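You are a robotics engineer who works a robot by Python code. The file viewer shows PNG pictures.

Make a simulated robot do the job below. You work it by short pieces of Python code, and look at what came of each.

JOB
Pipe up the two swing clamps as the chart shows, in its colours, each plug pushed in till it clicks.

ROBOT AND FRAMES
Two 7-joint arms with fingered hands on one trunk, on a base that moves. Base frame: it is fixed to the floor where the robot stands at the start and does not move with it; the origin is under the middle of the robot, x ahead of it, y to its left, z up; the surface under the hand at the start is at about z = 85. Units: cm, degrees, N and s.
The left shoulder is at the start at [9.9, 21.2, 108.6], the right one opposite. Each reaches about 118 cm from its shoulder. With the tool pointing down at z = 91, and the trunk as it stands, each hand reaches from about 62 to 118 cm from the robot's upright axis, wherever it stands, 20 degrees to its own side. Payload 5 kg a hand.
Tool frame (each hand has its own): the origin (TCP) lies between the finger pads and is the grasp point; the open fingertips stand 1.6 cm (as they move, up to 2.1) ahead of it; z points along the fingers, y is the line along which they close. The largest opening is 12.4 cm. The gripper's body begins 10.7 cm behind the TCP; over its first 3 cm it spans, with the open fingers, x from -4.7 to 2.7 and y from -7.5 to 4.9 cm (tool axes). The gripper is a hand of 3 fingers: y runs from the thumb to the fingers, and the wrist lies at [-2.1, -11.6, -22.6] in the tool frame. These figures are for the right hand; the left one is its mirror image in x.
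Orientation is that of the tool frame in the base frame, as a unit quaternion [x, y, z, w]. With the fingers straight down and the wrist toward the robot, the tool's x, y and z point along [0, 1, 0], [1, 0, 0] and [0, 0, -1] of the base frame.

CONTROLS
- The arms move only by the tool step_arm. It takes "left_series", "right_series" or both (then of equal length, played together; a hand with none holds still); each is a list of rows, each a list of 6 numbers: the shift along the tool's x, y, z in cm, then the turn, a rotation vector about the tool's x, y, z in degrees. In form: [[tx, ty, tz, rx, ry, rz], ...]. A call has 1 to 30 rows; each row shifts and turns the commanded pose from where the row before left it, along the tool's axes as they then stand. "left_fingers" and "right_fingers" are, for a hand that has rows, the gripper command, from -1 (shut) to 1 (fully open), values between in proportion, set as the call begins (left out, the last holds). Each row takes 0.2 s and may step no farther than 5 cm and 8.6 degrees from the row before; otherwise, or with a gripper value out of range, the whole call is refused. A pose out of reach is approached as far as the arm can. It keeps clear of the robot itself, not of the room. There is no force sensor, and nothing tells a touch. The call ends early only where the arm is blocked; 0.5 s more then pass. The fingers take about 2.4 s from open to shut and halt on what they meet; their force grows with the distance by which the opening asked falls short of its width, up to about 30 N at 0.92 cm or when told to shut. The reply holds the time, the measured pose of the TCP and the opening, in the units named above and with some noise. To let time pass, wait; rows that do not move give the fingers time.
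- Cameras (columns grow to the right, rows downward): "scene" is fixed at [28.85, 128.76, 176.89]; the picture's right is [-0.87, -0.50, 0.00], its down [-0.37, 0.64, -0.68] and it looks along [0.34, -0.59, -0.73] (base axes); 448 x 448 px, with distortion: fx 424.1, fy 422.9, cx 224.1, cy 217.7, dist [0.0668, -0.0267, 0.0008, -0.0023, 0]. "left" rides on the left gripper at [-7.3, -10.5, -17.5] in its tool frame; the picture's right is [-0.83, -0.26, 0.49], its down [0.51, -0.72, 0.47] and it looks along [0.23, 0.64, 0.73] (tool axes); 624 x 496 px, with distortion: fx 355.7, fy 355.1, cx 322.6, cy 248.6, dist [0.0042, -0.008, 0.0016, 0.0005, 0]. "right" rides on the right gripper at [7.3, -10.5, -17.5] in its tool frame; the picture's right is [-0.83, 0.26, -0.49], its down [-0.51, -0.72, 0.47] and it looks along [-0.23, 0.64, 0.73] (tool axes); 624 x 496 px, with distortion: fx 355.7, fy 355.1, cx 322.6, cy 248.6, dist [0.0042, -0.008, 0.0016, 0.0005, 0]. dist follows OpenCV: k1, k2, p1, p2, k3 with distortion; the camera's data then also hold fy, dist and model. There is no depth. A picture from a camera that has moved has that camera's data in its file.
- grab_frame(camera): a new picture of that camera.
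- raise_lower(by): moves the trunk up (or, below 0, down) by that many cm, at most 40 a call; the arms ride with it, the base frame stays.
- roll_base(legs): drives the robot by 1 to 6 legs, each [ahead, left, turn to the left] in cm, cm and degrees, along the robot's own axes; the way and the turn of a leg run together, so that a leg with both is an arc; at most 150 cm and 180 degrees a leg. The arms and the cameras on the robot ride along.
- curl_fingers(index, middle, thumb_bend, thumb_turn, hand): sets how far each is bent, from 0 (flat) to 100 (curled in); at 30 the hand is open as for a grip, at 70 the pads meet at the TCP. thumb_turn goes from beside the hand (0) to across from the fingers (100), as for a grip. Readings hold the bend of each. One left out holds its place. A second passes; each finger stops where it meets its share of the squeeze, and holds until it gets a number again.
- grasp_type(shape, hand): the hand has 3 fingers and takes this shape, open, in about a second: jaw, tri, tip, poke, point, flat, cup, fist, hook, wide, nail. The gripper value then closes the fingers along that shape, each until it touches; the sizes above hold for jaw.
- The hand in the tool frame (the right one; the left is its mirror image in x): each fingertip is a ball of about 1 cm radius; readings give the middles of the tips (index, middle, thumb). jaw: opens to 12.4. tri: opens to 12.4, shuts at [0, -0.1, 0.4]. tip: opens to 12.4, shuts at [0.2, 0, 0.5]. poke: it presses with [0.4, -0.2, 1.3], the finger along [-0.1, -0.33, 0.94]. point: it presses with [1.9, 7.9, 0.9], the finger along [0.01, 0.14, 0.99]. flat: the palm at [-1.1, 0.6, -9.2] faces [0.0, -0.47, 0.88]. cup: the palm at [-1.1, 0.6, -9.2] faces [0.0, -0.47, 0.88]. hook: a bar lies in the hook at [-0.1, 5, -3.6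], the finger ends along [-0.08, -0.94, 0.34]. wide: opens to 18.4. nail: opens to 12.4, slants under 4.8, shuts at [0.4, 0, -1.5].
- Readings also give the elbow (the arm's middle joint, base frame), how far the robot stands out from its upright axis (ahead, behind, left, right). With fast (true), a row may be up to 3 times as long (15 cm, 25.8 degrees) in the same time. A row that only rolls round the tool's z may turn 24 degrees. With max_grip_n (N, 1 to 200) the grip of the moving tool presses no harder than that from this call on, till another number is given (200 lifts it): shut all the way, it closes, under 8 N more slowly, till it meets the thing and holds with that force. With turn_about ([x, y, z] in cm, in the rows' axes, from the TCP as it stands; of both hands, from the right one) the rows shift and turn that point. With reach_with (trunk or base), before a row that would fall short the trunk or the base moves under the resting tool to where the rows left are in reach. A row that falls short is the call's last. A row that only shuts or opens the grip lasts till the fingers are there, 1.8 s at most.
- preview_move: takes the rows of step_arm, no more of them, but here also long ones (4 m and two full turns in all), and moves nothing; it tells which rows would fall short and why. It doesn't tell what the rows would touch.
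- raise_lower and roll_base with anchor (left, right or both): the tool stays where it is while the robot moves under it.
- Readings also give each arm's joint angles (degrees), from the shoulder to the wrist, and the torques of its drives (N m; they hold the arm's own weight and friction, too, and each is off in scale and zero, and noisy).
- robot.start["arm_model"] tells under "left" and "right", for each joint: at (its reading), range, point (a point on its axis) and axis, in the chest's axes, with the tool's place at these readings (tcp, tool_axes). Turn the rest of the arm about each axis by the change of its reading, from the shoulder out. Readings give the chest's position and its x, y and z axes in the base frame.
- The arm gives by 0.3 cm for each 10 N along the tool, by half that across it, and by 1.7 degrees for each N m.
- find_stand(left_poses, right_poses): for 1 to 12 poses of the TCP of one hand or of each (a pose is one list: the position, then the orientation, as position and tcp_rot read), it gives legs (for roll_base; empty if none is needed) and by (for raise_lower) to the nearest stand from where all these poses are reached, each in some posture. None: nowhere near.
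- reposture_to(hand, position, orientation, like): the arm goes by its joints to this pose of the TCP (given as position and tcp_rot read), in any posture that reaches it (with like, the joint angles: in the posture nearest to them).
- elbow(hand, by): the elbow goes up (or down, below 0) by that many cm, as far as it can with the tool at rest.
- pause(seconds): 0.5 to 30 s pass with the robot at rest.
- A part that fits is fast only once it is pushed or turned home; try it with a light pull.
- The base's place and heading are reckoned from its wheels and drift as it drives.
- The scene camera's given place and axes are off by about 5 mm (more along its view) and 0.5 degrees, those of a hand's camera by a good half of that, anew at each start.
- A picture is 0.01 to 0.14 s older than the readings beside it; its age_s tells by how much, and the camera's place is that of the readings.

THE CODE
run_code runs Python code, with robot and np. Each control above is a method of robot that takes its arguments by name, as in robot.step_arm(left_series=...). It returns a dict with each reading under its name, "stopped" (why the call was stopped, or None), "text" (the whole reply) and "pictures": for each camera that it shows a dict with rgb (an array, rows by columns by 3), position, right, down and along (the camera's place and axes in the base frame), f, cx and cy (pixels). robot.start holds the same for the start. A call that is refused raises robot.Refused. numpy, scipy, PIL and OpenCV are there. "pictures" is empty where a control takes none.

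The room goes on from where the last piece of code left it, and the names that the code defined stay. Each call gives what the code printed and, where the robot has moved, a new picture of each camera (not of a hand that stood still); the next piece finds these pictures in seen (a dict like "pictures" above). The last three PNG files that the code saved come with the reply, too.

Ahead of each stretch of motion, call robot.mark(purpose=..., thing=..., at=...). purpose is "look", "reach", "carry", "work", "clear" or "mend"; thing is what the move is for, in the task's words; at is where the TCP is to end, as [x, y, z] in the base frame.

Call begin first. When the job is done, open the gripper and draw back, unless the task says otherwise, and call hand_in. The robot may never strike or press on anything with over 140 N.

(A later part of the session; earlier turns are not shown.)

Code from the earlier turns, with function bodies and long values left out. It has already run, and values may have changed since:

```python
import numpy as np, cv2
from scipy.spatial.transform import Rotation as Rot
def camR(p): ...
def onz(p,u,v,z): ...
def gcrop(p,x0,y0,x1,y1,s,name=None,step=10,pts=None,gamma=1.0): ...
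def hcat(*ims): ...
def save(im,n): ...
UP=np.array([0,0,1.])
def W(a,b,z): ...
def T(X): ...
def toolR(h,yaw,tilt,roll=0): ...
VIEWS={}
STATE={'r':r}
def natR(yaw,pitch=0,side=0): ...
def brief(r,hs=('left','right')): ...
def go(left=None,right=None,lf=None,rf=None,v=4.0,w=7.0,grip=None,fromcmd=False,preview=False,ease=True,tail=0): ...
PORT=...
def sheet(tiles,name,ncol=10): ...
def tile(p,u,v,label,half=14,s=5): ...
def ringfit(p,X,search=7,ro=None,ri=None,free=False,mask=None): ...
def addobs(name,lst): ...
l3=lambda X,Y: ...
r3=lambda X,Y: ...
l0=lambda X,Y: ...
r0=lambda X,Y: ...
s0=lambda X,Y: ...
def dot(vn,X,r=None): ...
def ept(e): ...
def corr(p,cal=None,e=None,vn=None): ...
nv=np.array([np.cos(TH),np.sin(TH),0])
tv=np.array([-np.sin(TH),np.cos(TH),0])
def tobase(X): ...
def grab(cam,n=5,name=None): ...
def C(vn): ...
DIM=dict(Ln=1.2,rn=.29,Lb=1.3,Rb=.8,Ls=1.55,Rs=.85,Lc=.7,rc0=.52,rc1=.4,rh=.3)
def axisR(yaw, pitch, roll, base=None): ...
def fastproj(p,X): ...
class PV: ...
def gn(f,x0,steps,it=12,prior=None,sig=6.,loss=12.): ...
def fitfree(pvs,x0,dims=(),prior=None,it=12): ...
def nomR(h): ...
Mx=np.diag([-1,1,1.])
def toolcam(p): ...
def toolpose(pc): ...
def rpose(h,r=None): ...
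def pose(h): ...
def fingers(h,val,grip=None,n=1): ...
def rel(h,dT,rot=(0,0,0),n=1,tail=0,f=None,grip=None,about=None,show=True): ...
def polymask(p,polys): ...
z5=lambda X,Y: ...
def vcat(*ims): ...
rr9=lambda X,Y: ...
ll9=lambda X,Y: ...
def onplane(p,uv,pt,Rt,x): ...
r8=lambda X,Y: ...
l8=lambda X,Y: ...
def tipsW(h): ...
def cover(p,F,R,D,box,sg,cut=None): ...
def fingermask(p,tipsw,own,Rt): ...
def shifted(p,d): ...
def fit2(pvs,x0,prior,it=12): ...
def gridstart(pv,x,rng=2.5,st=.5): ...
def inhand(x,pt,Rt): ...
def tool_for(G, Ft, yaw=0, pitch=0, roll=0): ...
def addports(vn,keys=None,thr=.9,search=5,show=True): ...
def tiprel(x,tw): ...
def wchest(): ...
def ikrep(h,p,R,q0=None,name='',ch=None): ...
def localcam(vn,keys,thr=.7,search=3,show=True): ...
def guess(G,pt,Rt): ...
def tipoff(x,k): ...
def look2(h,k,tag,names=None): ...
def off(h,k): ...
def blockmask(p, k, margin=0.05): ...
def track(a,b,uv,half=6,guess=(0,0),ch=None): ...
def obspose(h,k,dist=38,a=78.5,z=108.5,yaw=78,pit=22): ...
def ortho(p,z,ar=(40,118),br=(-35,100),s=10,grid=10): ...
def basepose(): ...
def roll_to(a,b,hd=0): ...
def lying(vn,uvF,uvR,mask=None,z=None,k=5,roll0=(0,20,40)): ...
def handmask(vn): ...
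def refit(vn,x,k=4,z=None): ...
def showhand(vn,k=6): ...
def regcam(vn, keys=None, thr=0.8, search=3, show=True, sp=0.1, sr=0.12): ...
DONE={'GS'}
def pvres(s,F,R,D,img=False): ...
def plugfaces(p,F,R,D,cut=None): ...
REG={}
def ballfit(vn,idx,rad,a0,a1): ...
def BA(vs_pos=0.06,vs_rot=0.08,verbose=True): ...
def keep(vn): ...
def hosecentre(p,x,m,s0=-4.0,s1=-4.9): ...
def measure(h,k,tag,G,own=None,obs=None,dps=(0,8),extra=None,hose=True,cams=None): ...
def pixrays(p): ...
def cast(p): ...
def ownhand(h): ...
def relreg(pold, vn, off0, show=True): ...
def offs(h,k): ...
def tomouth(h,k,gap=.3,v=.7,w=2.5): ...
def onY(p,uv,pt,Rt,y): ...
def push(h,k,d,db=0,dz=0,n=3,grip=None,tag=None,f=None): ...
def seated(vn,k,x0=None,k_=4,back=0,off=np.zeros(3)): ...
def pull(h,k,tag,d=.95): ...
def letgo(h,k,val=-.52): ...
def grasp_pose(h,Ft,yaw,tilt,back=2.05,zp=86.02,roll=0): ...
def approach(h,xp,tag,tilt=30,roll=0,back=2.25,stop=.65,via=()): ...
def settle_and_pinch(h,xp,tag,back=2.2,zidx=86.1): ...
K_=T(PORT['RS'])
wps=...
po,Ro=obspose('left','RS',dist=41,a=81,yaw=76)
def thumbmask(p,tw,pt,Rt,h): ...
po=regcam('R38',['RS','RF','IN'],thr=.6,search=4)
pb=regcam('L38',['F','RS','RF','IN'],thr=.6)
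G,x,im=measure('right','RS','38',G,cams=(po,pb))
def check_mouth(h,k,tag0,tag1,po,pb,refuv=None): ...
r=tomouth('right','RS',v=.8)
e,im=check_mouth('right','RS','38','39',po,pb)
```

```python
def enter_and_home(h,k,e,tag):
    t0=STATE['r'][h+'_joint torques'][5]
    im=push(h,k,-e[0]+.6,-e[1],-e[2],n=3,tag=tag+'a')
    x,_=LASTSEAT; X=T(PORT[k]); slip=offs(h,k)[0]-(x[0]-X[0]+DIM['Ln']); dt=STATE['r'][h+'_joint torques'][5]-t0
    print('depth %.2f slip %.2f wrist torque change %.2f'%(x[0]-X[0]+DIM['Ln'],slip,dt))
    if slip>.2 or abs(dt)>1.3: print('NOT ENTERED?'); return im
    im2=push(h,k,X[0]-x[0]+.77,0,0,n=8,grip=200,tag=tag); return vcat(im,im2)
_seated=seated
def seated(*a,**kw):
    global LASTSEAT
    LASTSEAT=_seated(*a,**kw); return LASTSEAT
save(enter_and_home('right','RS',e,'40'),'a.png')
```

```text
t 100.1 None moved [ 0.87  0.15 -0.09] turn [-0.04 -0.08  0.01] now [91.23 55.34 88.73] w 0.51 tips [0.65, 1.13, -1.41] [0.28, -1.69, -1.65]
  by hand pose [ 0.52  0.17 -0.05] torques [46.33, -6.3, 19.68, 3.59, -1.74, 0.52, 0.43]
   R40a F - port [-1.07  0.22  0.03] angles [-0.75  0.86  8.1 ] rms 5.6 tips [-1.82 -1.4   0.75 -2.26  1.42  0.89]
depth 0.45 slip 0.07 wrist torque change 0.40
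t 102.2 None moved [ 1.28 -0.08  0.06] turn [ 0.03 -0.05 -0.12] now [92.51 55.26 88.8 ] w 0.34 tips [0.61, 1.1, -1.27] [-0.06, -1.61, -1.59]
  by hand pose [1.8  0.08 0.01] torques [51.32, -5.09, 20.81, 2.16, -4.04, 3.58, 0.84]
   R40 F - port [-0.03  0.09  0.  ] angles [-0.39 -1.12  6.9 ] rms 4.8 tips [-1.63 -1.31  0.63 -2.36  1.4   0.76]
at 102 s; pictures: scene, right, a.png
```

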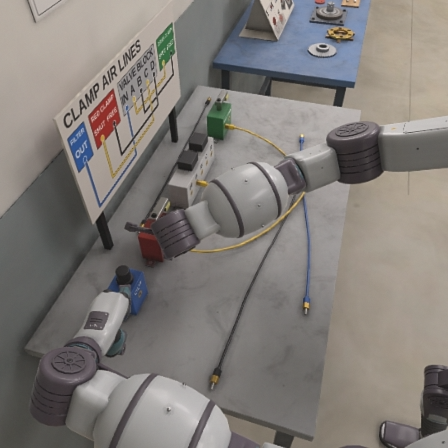

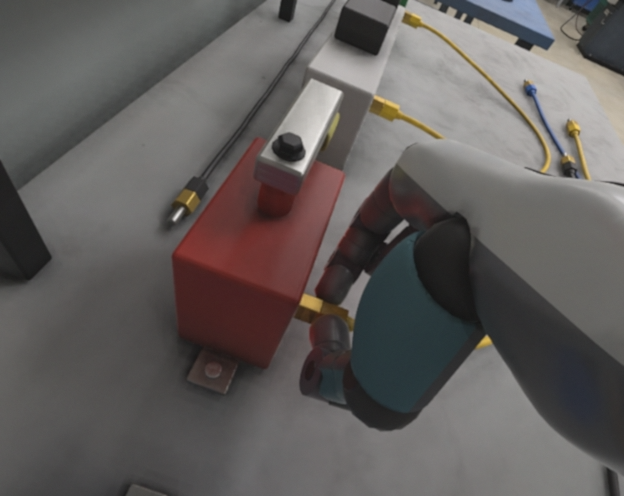

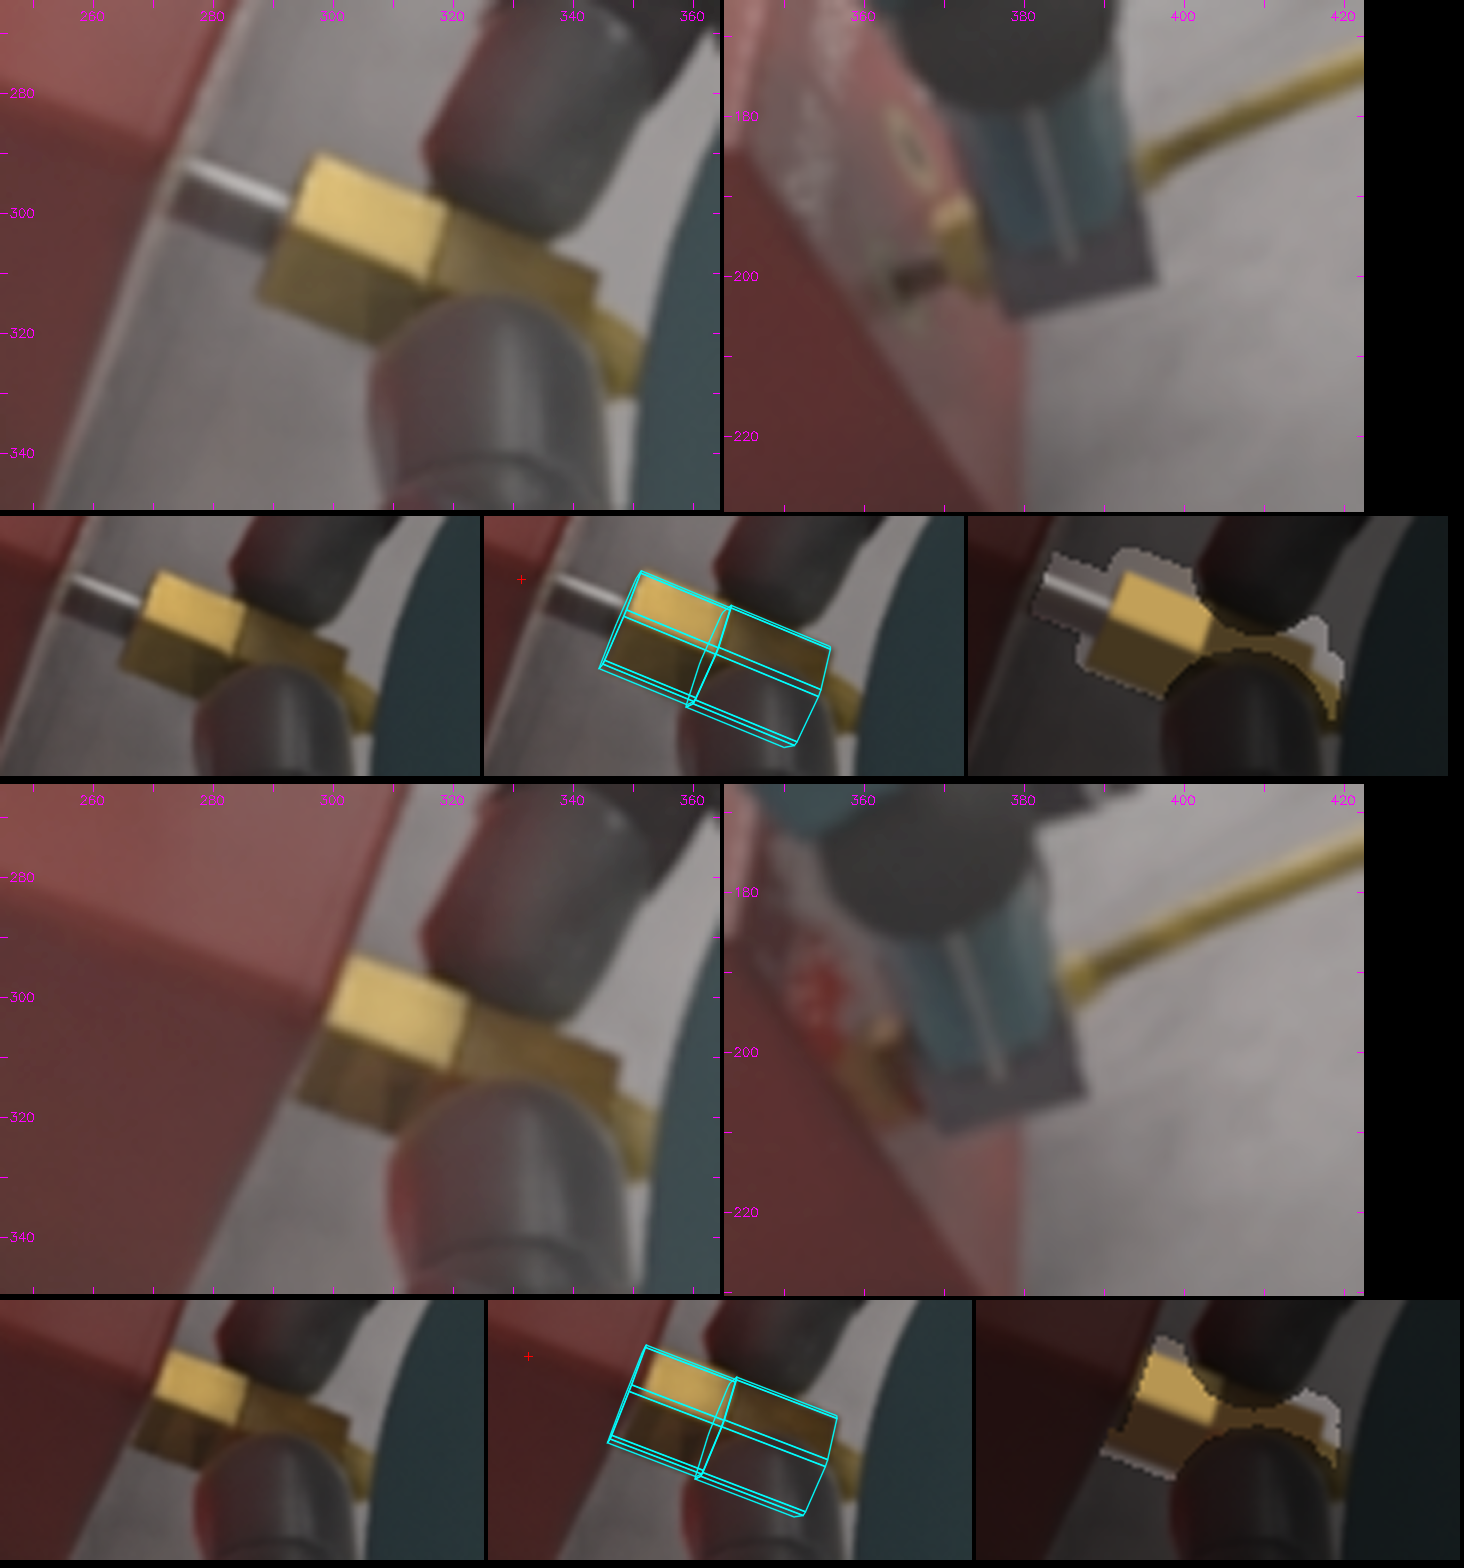

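```python
def rearpos(h,k,tagA,tagB,pb,refuv=None):
    # advance of the plug's rear against the block, in the side view
    o='right' if h=='left' else 'left'; O=o[0].upper(); s=1 if h=='right' else -1; Xp=T(PORT[k])
    A,B=VIEWS[O+tagA],VIEWS[O+tagB]; u=fastproj(pb,PORT[k]-3.95*nv); ref=fastproj(pb,W(Xp[0]+.3,Xp[1]+s*2.0,93.6)) if refuv is None else np.array(refuv,float)
    dr=track(A,B,ref,9); dm=track(A,B,u,(3,6),np.round(dr),ch=[.5,.5,-1]); ax=fastproj(pb,PORT[k]+.5*nv)-fastproj(pb,PORT[k]-.5*nv)
    print('rear moved %.2f cm'%((dm-dr)@ax/(ax@ax)),dm,dr)
im=push('right','RS',.25,0,0,n=1,tag='41'); rearpos('right','RS','40','41',pb)
im2=pull('right','RS','42',1.15); rearpos('right','RS','41','42',pb); save(vcat(im,im2),'a.png')
```

```text
t 102.9 None moved [ 0.08 -0.01  0.06] turn [-0.07 -0.09 -0.16] now [92.59 55.24 88.85] w 0.31 tips [0.61, 1.1, -1.27] [-0.11, -1.67, -1.55]
  by hand pose [1.88 0.06 0.08] torques [53.91, -3.58, 20.74, 2.09, -4.8, 3.96, 1.0]
   R41 F - port [-0.09  0.06  0.02] angles [ 0.1  -1.09  6.99] rms 6.2 tips [-1.5  -1.28  0.68 -2.23  1.5   0.75]
rear moved -0.02 cm [ 0.16 -0.43] [ 0.15 -0.15]
t 104.2 None moved [-0.13 -0.   -0.29] turn [0.1  0.04 0.3 ] now [92.46 55.24 88.57] w 0.31 tips [0.61, 1.1, -1.27] [0.0, -1.69, -1.53]
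  by hand pose [ 1.75  0.07 -0.21] torques [39.02, -7.17, 16.25, 3.93, 0.35, -1.29, 0.04]
   R42 F - port [-0.03  0.21  0.03] angles [-1.03 -0.76  8.08] rms 4.6 tips [-1.65 -1.46  0.39 -2.34  1.32  0.48]
rear moved 0.09 cm [-0.35 -1.76] [-0.17 -2.85]
at 104 s; pictures: scene, left, a.png
```

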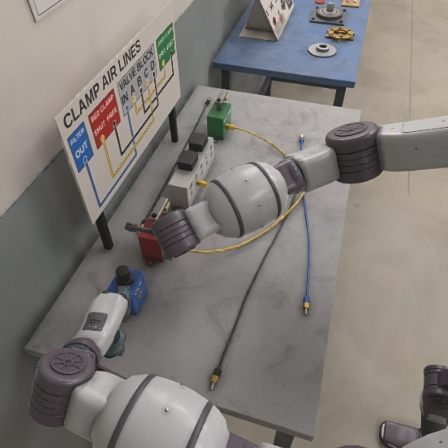

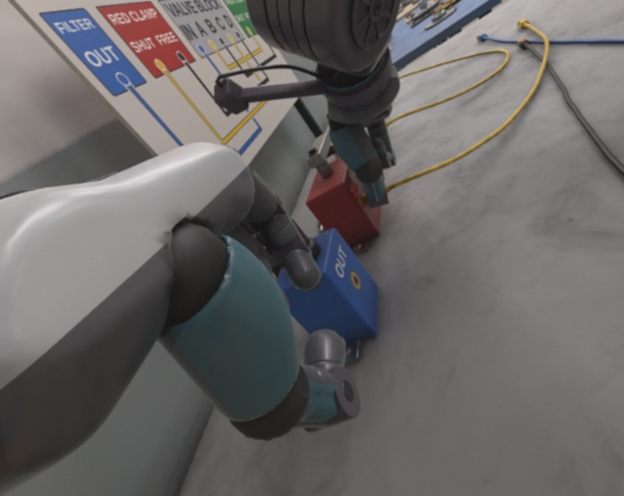

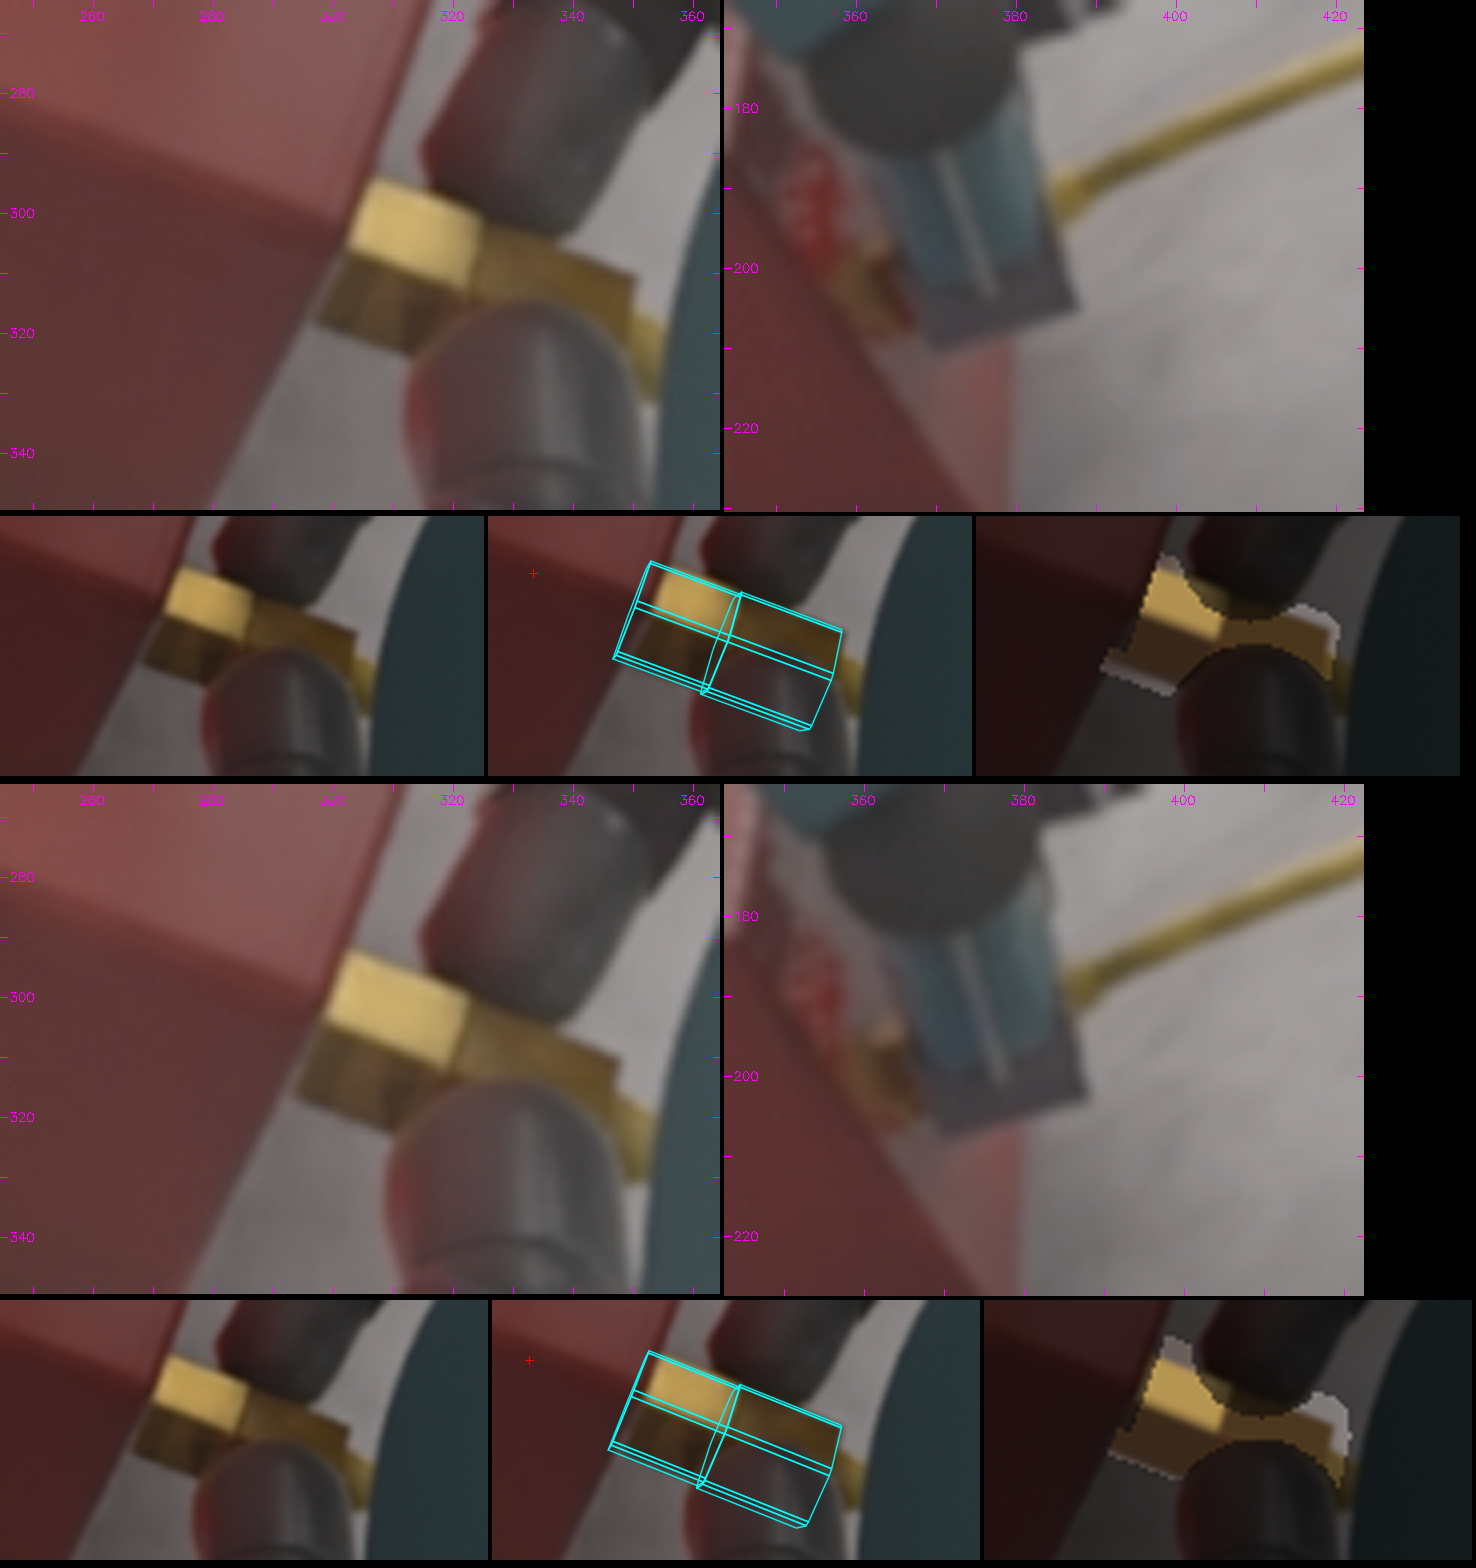

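```python
DONE.add('RS')
print(T(onz(corr(VIEWS['R40']),573,128,85.8)),T(onz(corr(VIEWS['L42']),524,23,85.8)))
w0=letgo('right','RS')
r=go(right=[w0,(W(86,52,98),toolR('right',5,15)),(W(80,38,104),natR(-20,10)),(W(81,24,105),natR(55,18))],left=[(W(85,82,101),natR(-55,18)),(W(64,74,103),toolR('left',-90,28))],v=4,w=8); brief(r)
robot.mark(purpose='reach',thing='right plug of the second yellow hose',at=tobase(W(61,6,84.8)))
r=roll_to(4.5,2); brief(r)
grab('left',6,'L43'); grab('right',6,'R43'); grab('scene',8,'S43')
save(ortho(corr(VIEWS['S43']),85.7),'a.png'); save(ortho(corr(VIEWS['L43']),85.7,(48,80),(-15,30),22,2),'b.png')
```

```text
[61.37  3.74 85.8 ] [61.25  4.49 85.8 ]
open 3.14
left 23 rows; off [ 0.12 -0.16  0.21] [ 0.24  0.11 -0.36]
right 23 rows; off [ 0.06 -0.07 -0.13] [ 0.18 -0.1   0.13]
t 110.7 stopped None base [-8.49, 62.33, 12.8]
  left T [ 63.8   73.7  103.18] w 3.11 tips [[-0.39, 2.54, -1.47], [1.32, -0.4, -5.66], [-0.22, -2.6, -1.6]] q [31.9, 39.8, -20.9, 130.7, 41.7, -78.8, 55.3] elb [ 25. 113. 100.]
  right T [ 80.92  23.82 104.86] w 3.14 tips [[0.41, 2.5, -1.42], [-1.24, -0.46, -5.7], [0.31, -2.64, -1.59]] q [83.6, 66.5, -77.5, 84.5, 128.7, -45.0, -60.4] elb [ 29.  -1. 128.]
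[-1.7173596596501792, -60.62271953975053, 0.8203797784183173] None (array([4.16, 2.98]), np.float64(-0.42037977841831875))
t 116.7 stopped None base [3.13, 3.79, 13.2]
  left T [ 61.6   14.28 103.15] w 3.11 tips [[-0.39, 2.54, -1.47], [1.32, -0.4, -5.66], [-0.22, -2.6, -1.6]] q [31.9, 39.8, -20.9, 130.6, 41.8, -78.6, 55.2] elb [ 22.  53. 101.]
  right T [ 78.89 -35.58 104.82] w 3.14 tips [[0.41, 2.5, -1.42], [-1.24, -0.46, -5.7], [0.31, -2.64, -1.59]] q [83.6, 66.5, -77.5, 84.5, 128.6, -45.0, -60.4] elb [ 28. -61. 128.]
at 117 s; pictures: scene, right, left, a.png, b.png
```

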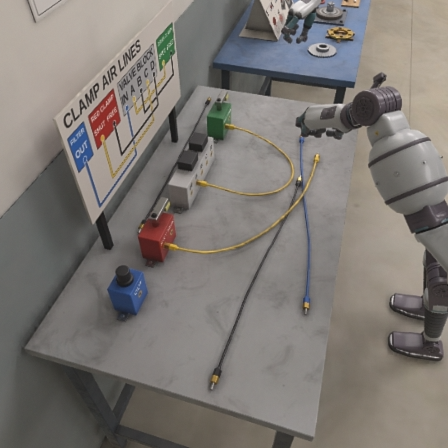

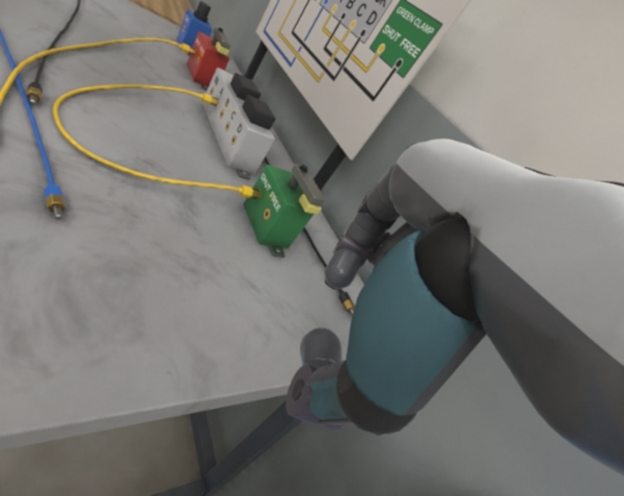

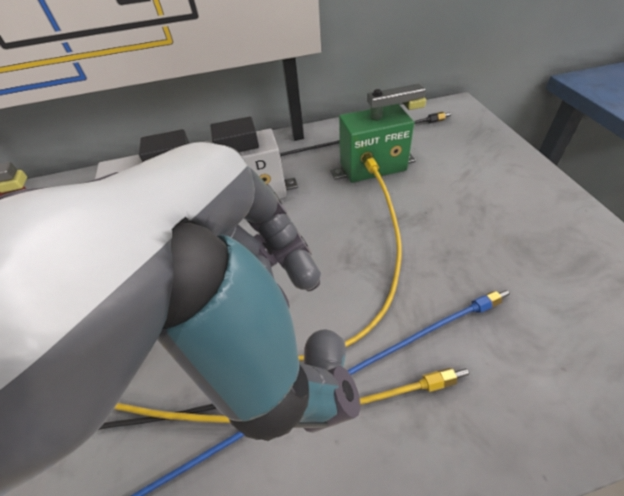

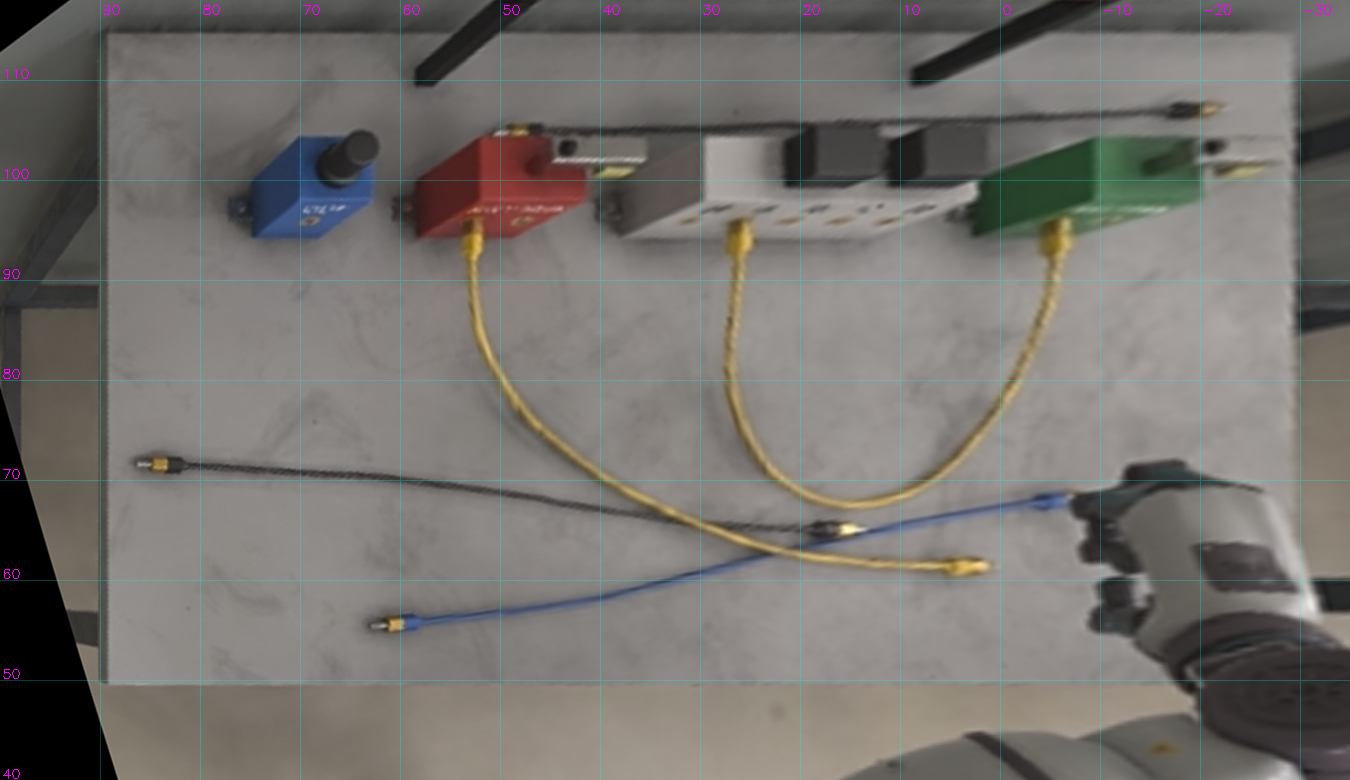

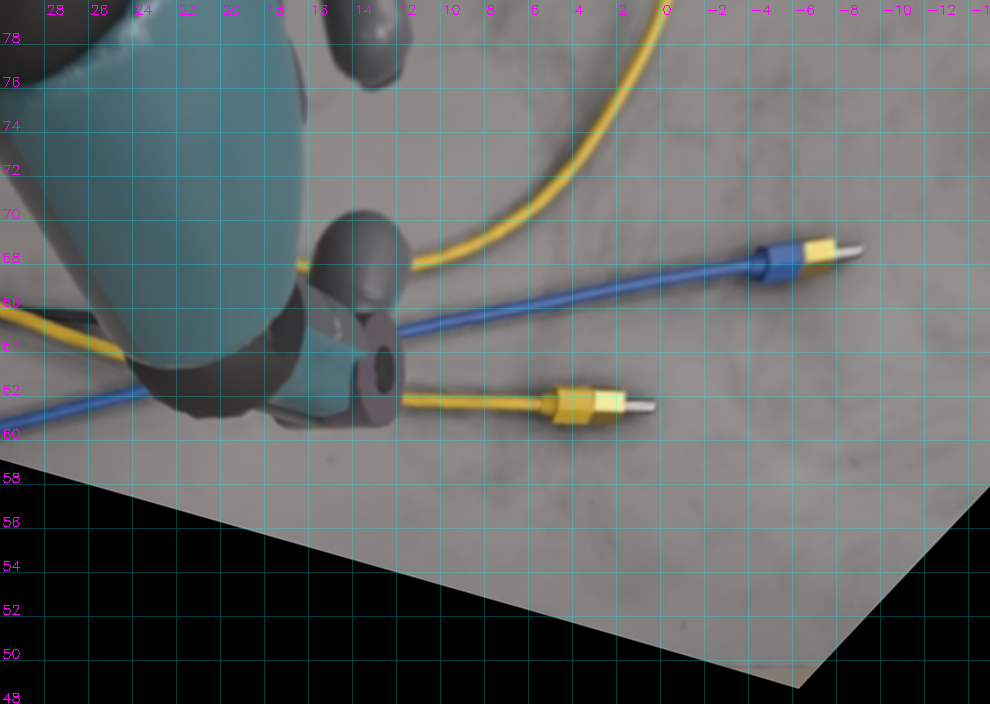

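```python
def newstand(views,search=6):
    for vn,keys in views:
        regcam(vn,keys,thr=.8,search=search,sp=.4,sr=.3); keep(vn)
    BA(verbose=False)
newstand([('L43',['GF']),('R43',['B','C','D','GF'])],search=4)
xp,im=lying('L43',(454,375),(426,382),mask=handmask('L43')[0],roll0=(0,30),z=85.85); save(im,'a.png')
def approach(h,xp,tag,tilt=30,roll=0,back=2.25,stop=.65,via=(),f=None,zp=86.28):
    pg,Rg=grasp_pose(h,xp[:2],xp[3],tilt,back=back,zp=zp,roll=roll); d=axisR(xp[3],0,0)[:,0]
    r=go(**{h:list(via)+[(pg-.3*d+W(0,0,3),Rg),(pg+W(0,0,stop),Rg)],h[0]+'f':f},v=2.5,tail=2); brief(r,[h])
    vn=h[0].upper()+tag; grab(h,6,vn); return refit(vn,xp)
xp,im=approach('left',xp,'44',26,0,stop=.9,f=-.6); save(im,'b.png')
```

```text
L43 ports [('GF', np.float64(0.98))] shift [ 1.86 -1.47] left 0.00 [-0.04  0.18 -0.13  0.07  0.07  0.07]
R43 ports [('B', np.float64(0.94)), ('C', np.float64(0.98)), ('D', np.float64(0.97)), ('GF', np.float64(0.95))] shift [2.2  1.18] left 0.12 [-0.24  0.15  0.02 -0.05  0.03  0.14]
cost 37.9 230 [-0.06  0.16 -0.09  0.07 -0.12  0.67] [ 0.17  0.14 -0.1  -0.12  0.04  0.14] ep [-0.21  0.46  0.21] A [94.44 29.93 89.45] RS [94.46 55.55 89.46] GF [94.43 -5.28 89.46]
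L43 lying [ 61.31   2.3   85.85 -91.65   0.     1.98] rms 5.0
left 13 rows; off [ 0.02  0.05 -0.04] [-0.09  0.1  -0.23]
t 119.3 stopped None base [3.14, 3.78, 13.2]
  left T [61.4   3.52 85.51] w 2.44 tips [[-0.52, 2.29, -1.36], [1.32, -0.4, -5.66], [-0.31, -2.35, -1.63]] q [25.7, 29.0, -35.1, 118.5, 22.3, -65.5, 53.1] elb [19. 46. 94.]
L44 plug [ 61.21   2.35  85.85 -91.57   0.     0.19] rms 5.8 tips [-2.    2.51  1.19 -2.33 -2.13  1.35]
at 119 s; pictures: scene, left, a.png, b.png
```

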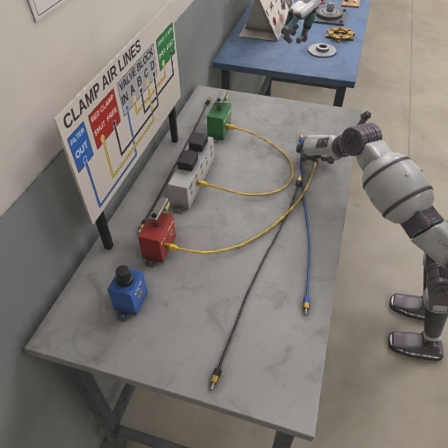

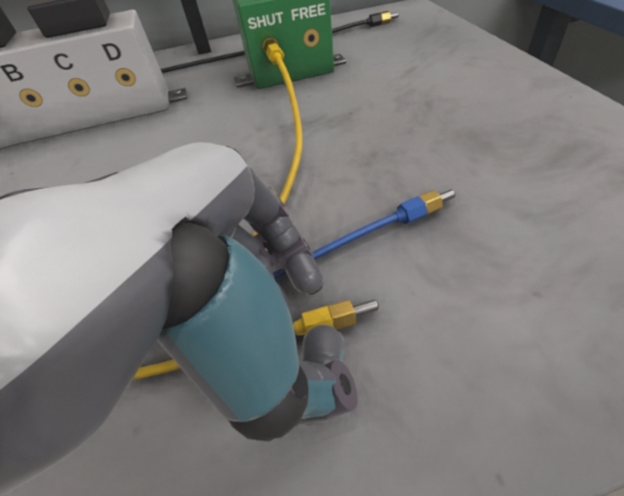

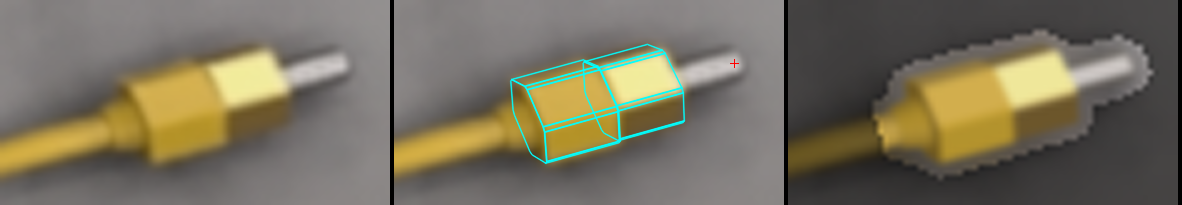

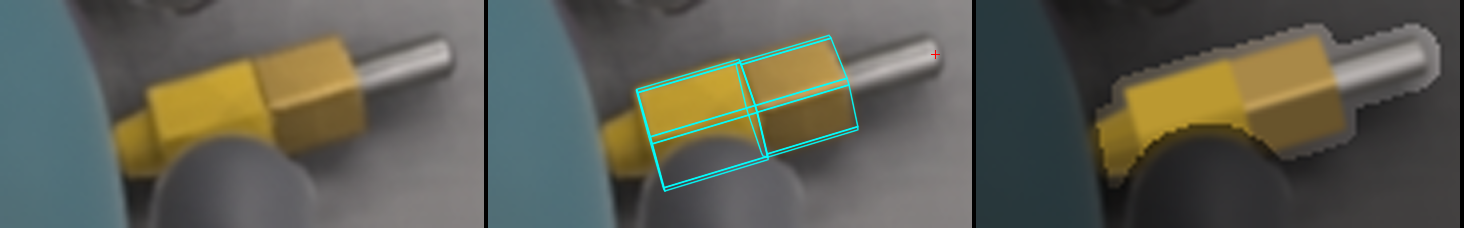

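```python
regcam('L44',['B','C','D','GF']); keep('L44')
xq,im=settle_and_pinch('left',xp,'45',back=2.25,zidx=86.05); save(im,'a.png')
```

```text
L44 ports [('B', np.float64(0.97)), ('C', np.float64(0.97)), ('D', np.float64(0.97)), ('GF', np.float64(0.99))] shift [-0.48  0.94] left 0.02 [-0.03 -0.05  0.06 -0.06 -0.07 -0.03]
move [-0.26  0.09 -0.99]
t 120.2 None moved [-0.07 -0.07 -0.98] turn [-0.09  0.02 -0.1 ] now [61.41  4.15 84.61] w 2.44 tips [-0.52, 2.29, -1.36] [-0.31, -2.35, -1.63]
[[63.71  4.21 86.05]
 [59.08  4.67 86.21]] [20.63, 7.4, 7.71, 14.52, -0.39, 1.57, 0.2]
L45a plug [ 61.35   2.2   85.85 -91.79   0.     0.89] rms 5.4 tips [-2.08  2.29  0.2  -2.4  -2.35  0.36]
t 121.6 stopped None base [3.14, 3.78, 13.2]
  left T [61.2   3.76 84.62] w 1.11 tips [[-0.6, 1.39, -1.48], [1.32, -0.5, -6.2], [-0.31, -1.81, -1.72]] q [24.9, 29.1, -35.2, 117.8, 21.9, -64.3, 52.8] elb [18. 45. 94.]
L45 plug [ 61.     2.29  85.85 -94.38   0.     4.15] rms 6.4 tips [-2.08  1.65  0.4  -2.32 -1.56  0.49]
tip distance 3.22
at 122 s; pictures: scene, left, a.png
```

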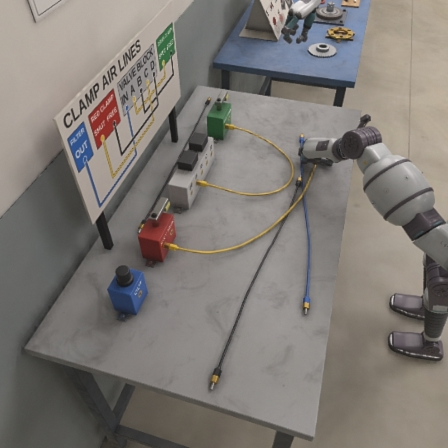

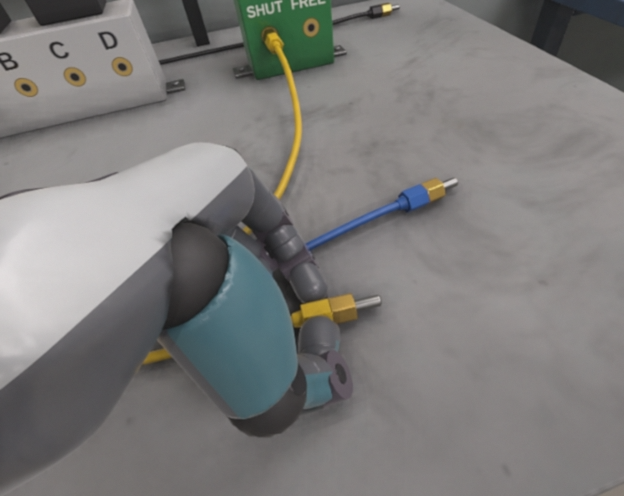

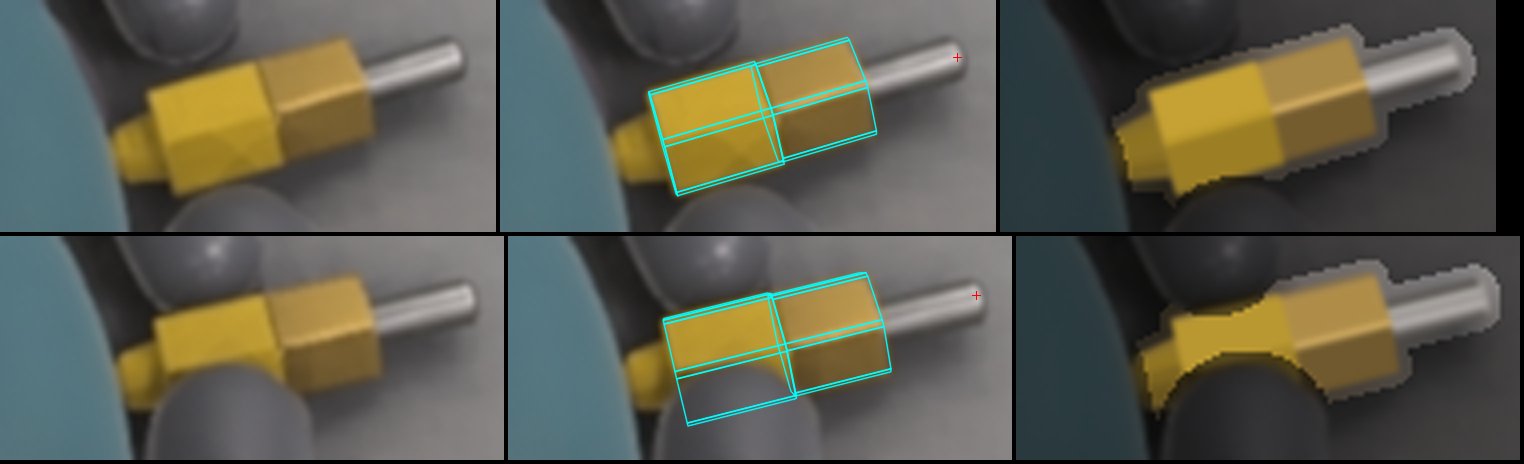

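```python
GR=G; print(GR)
GL=dict(f=Mx@GR['f'],R=Mx@GR['R']@np.diag([1,-1,1.])); G=GL
robot.mark(purpose='carry',thing='yellow plug to port C of the valve block',at=tobase(W(92.5,20.5,88.6)))
r=rel('left',(0,0,2.4),n=3,tail=0); r=fingers('left',-1,grip=16,n=2)
grab('left',6,'L46'); save(hcat(showhand('L45'),showhand('L46')),'a.png')
ikrep('left',*tool_for(G,T(PORT['C']))); ikrep('right',*obspose('right','C',41,80,yaw=76))
```

```text
{'f': array([ 2.32, -0.22, -0.17]), 'R': array([[ 0.97,  0.04,  0.24],
       [ 0.  , -0.99,  0.16],
       [ 0.24, -0.16, -0.96]])}
t 122.7 None moved [-0.09  0.09  2.39] turn [ 0.08 -0.13  0.04] now [61.32  4.27 87.05] w 0.75 tips [-0.65, 1.27, -1.4] [-0.33, -1.68, -1.55]
t 123.5 stopped None base [3.14, 3.78, 13.2]
  left T [61.28  3.79 87.09] w 0.62 tips [[-0.65, 1.27, -1.4], [1.31, -0.27, -7.08], [-0.33, -1.68, -1.55]] q [26.0, 29.3, -34.5, 120.0, 22.9, -67.2, 53.3] elb [19. 45. 94.]
 [  59.    2.  -25.   60.  -21. -102.  107.] err 0.0 marg 13 elbow [ 43.  24. 104.] wrist [ 85.   9. 110.]
 [ 76.  28. -61.  55. 117. -59. -73.] err 0.0 marg 47 elbow [ 46. -38. 116.] wrist [ 88. -26. 113.]
at 124 s; pictures: scene, left, a.png
```

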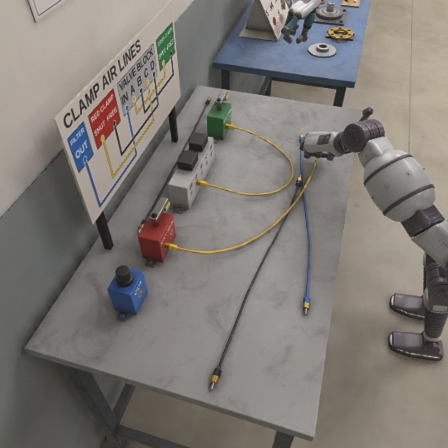

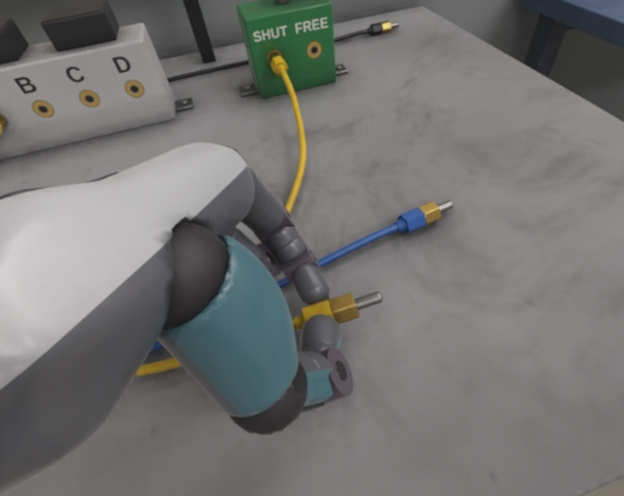

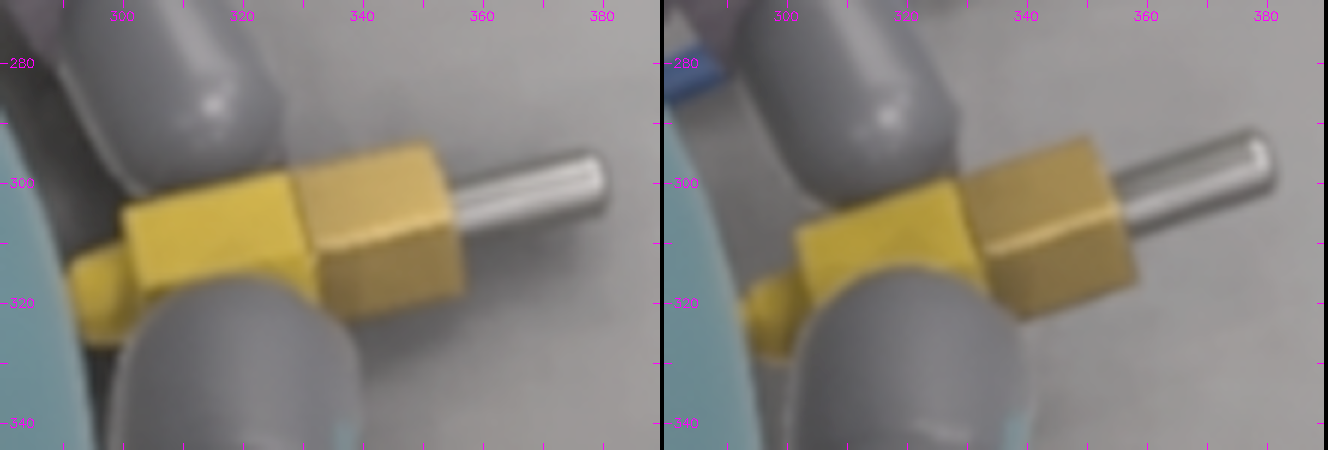

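```python
K_=T(PORT['C'])
wps=[tool_for(G,(63,2.5,94),-85),tool_for(G,(71,4.5,99),-56),tool_for(G,(80,13,97.5),-22),tool_for(G,(86,19.5,91.5),-3),tool_for(G,(K_[0]-4.5,K_[1],K_[2]),0)]
po_,Ro=obspose('right','C',dist=41,a=80,yaw=76)
r=go(left=wps,right=[(W(84,-25,103),natR(65,20)),(po_,Ro)],v=3,w=6,tail=3); brief(r)
save(look2('left','C','47'),'a.png')
po=regcam('L47',['IN','B','C','D'],thr=.7,search=4); pb=regcam('R47',['B','C','D','GF'],thr=.7)
G,x,im=measure('left','C','47',G,cams=(po,pb)); save(im,'b.png'); print(T(REG['left']))
```

```text
left 24 rows; off [-0.07  0.09 -0.1 ] [-0.12 -0.08  0.04]
right 24 rows; off [ 0.05  0.06 -0.02] [ 0.08 -0.26  0.01]
t 128.6 stopped None base [3.14, 3.78, 13.2]
  left T [87.58 20.1  88.67] w 0.56 tips [[-0.51, 1.21, -1.44], [1.34, -0.34, -7.17], [-0.28, -1.67, -1.68]] q [52.9, 2.8, -23.9, 71.7, -23.1, -106.5, 105.4] elb [ 40.  24. 100.]
  right T [91.1  -7.13 96.11] w 3.14 tips [[0.41, 2.5, -1.42], [-1.24, -0.46, -5.7], [0.31, -2.64, -1.59]] q [81.7, 30.0, -75.2, 54.2, 130.2, -54.6, -77.2] elb [ 47. -40. 120.]
L47 ports [('IN', np.float64(0.86)), ('B', np.float64(0.84)), ('C', np.float64(0.89)), ('D', np.float64(0.87))] shift [0.85 0.44] left 0.62 [-0.03 -0.01  0.05  0.02  0.01  0.06]
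R47 ports [('B', np.float64(0.93)), ('C', np.float64(0.87)), ('D', np.float64(0.95))] shift [-0.08  0.06] left 0.57 [ 0.02  0.02  0.02 -0.03 -0.02  0.01]
   [89.87 20.47 89.48  0.24  1.86 -0.07] obs rms 3.8 du -0.36 hose -0.05 TIP OFF [-3.04  0.14  0.07] tips [-2.08  1.39  0.79 -2.36 -1.49  0.98]
   [89.87 20.46 89.5   0.07  2.01 -0.12] obs rms 3.7 du -0.42 hose 0.00 TIP OFF [-3.04  0.13  0.09] tips [-2.08  1.4   0.78 -2.35 -1.48  0.97]
[-0.04  0.01  0.05]
at 129 s; pictures: scene, right, left, a.png, b.png
```

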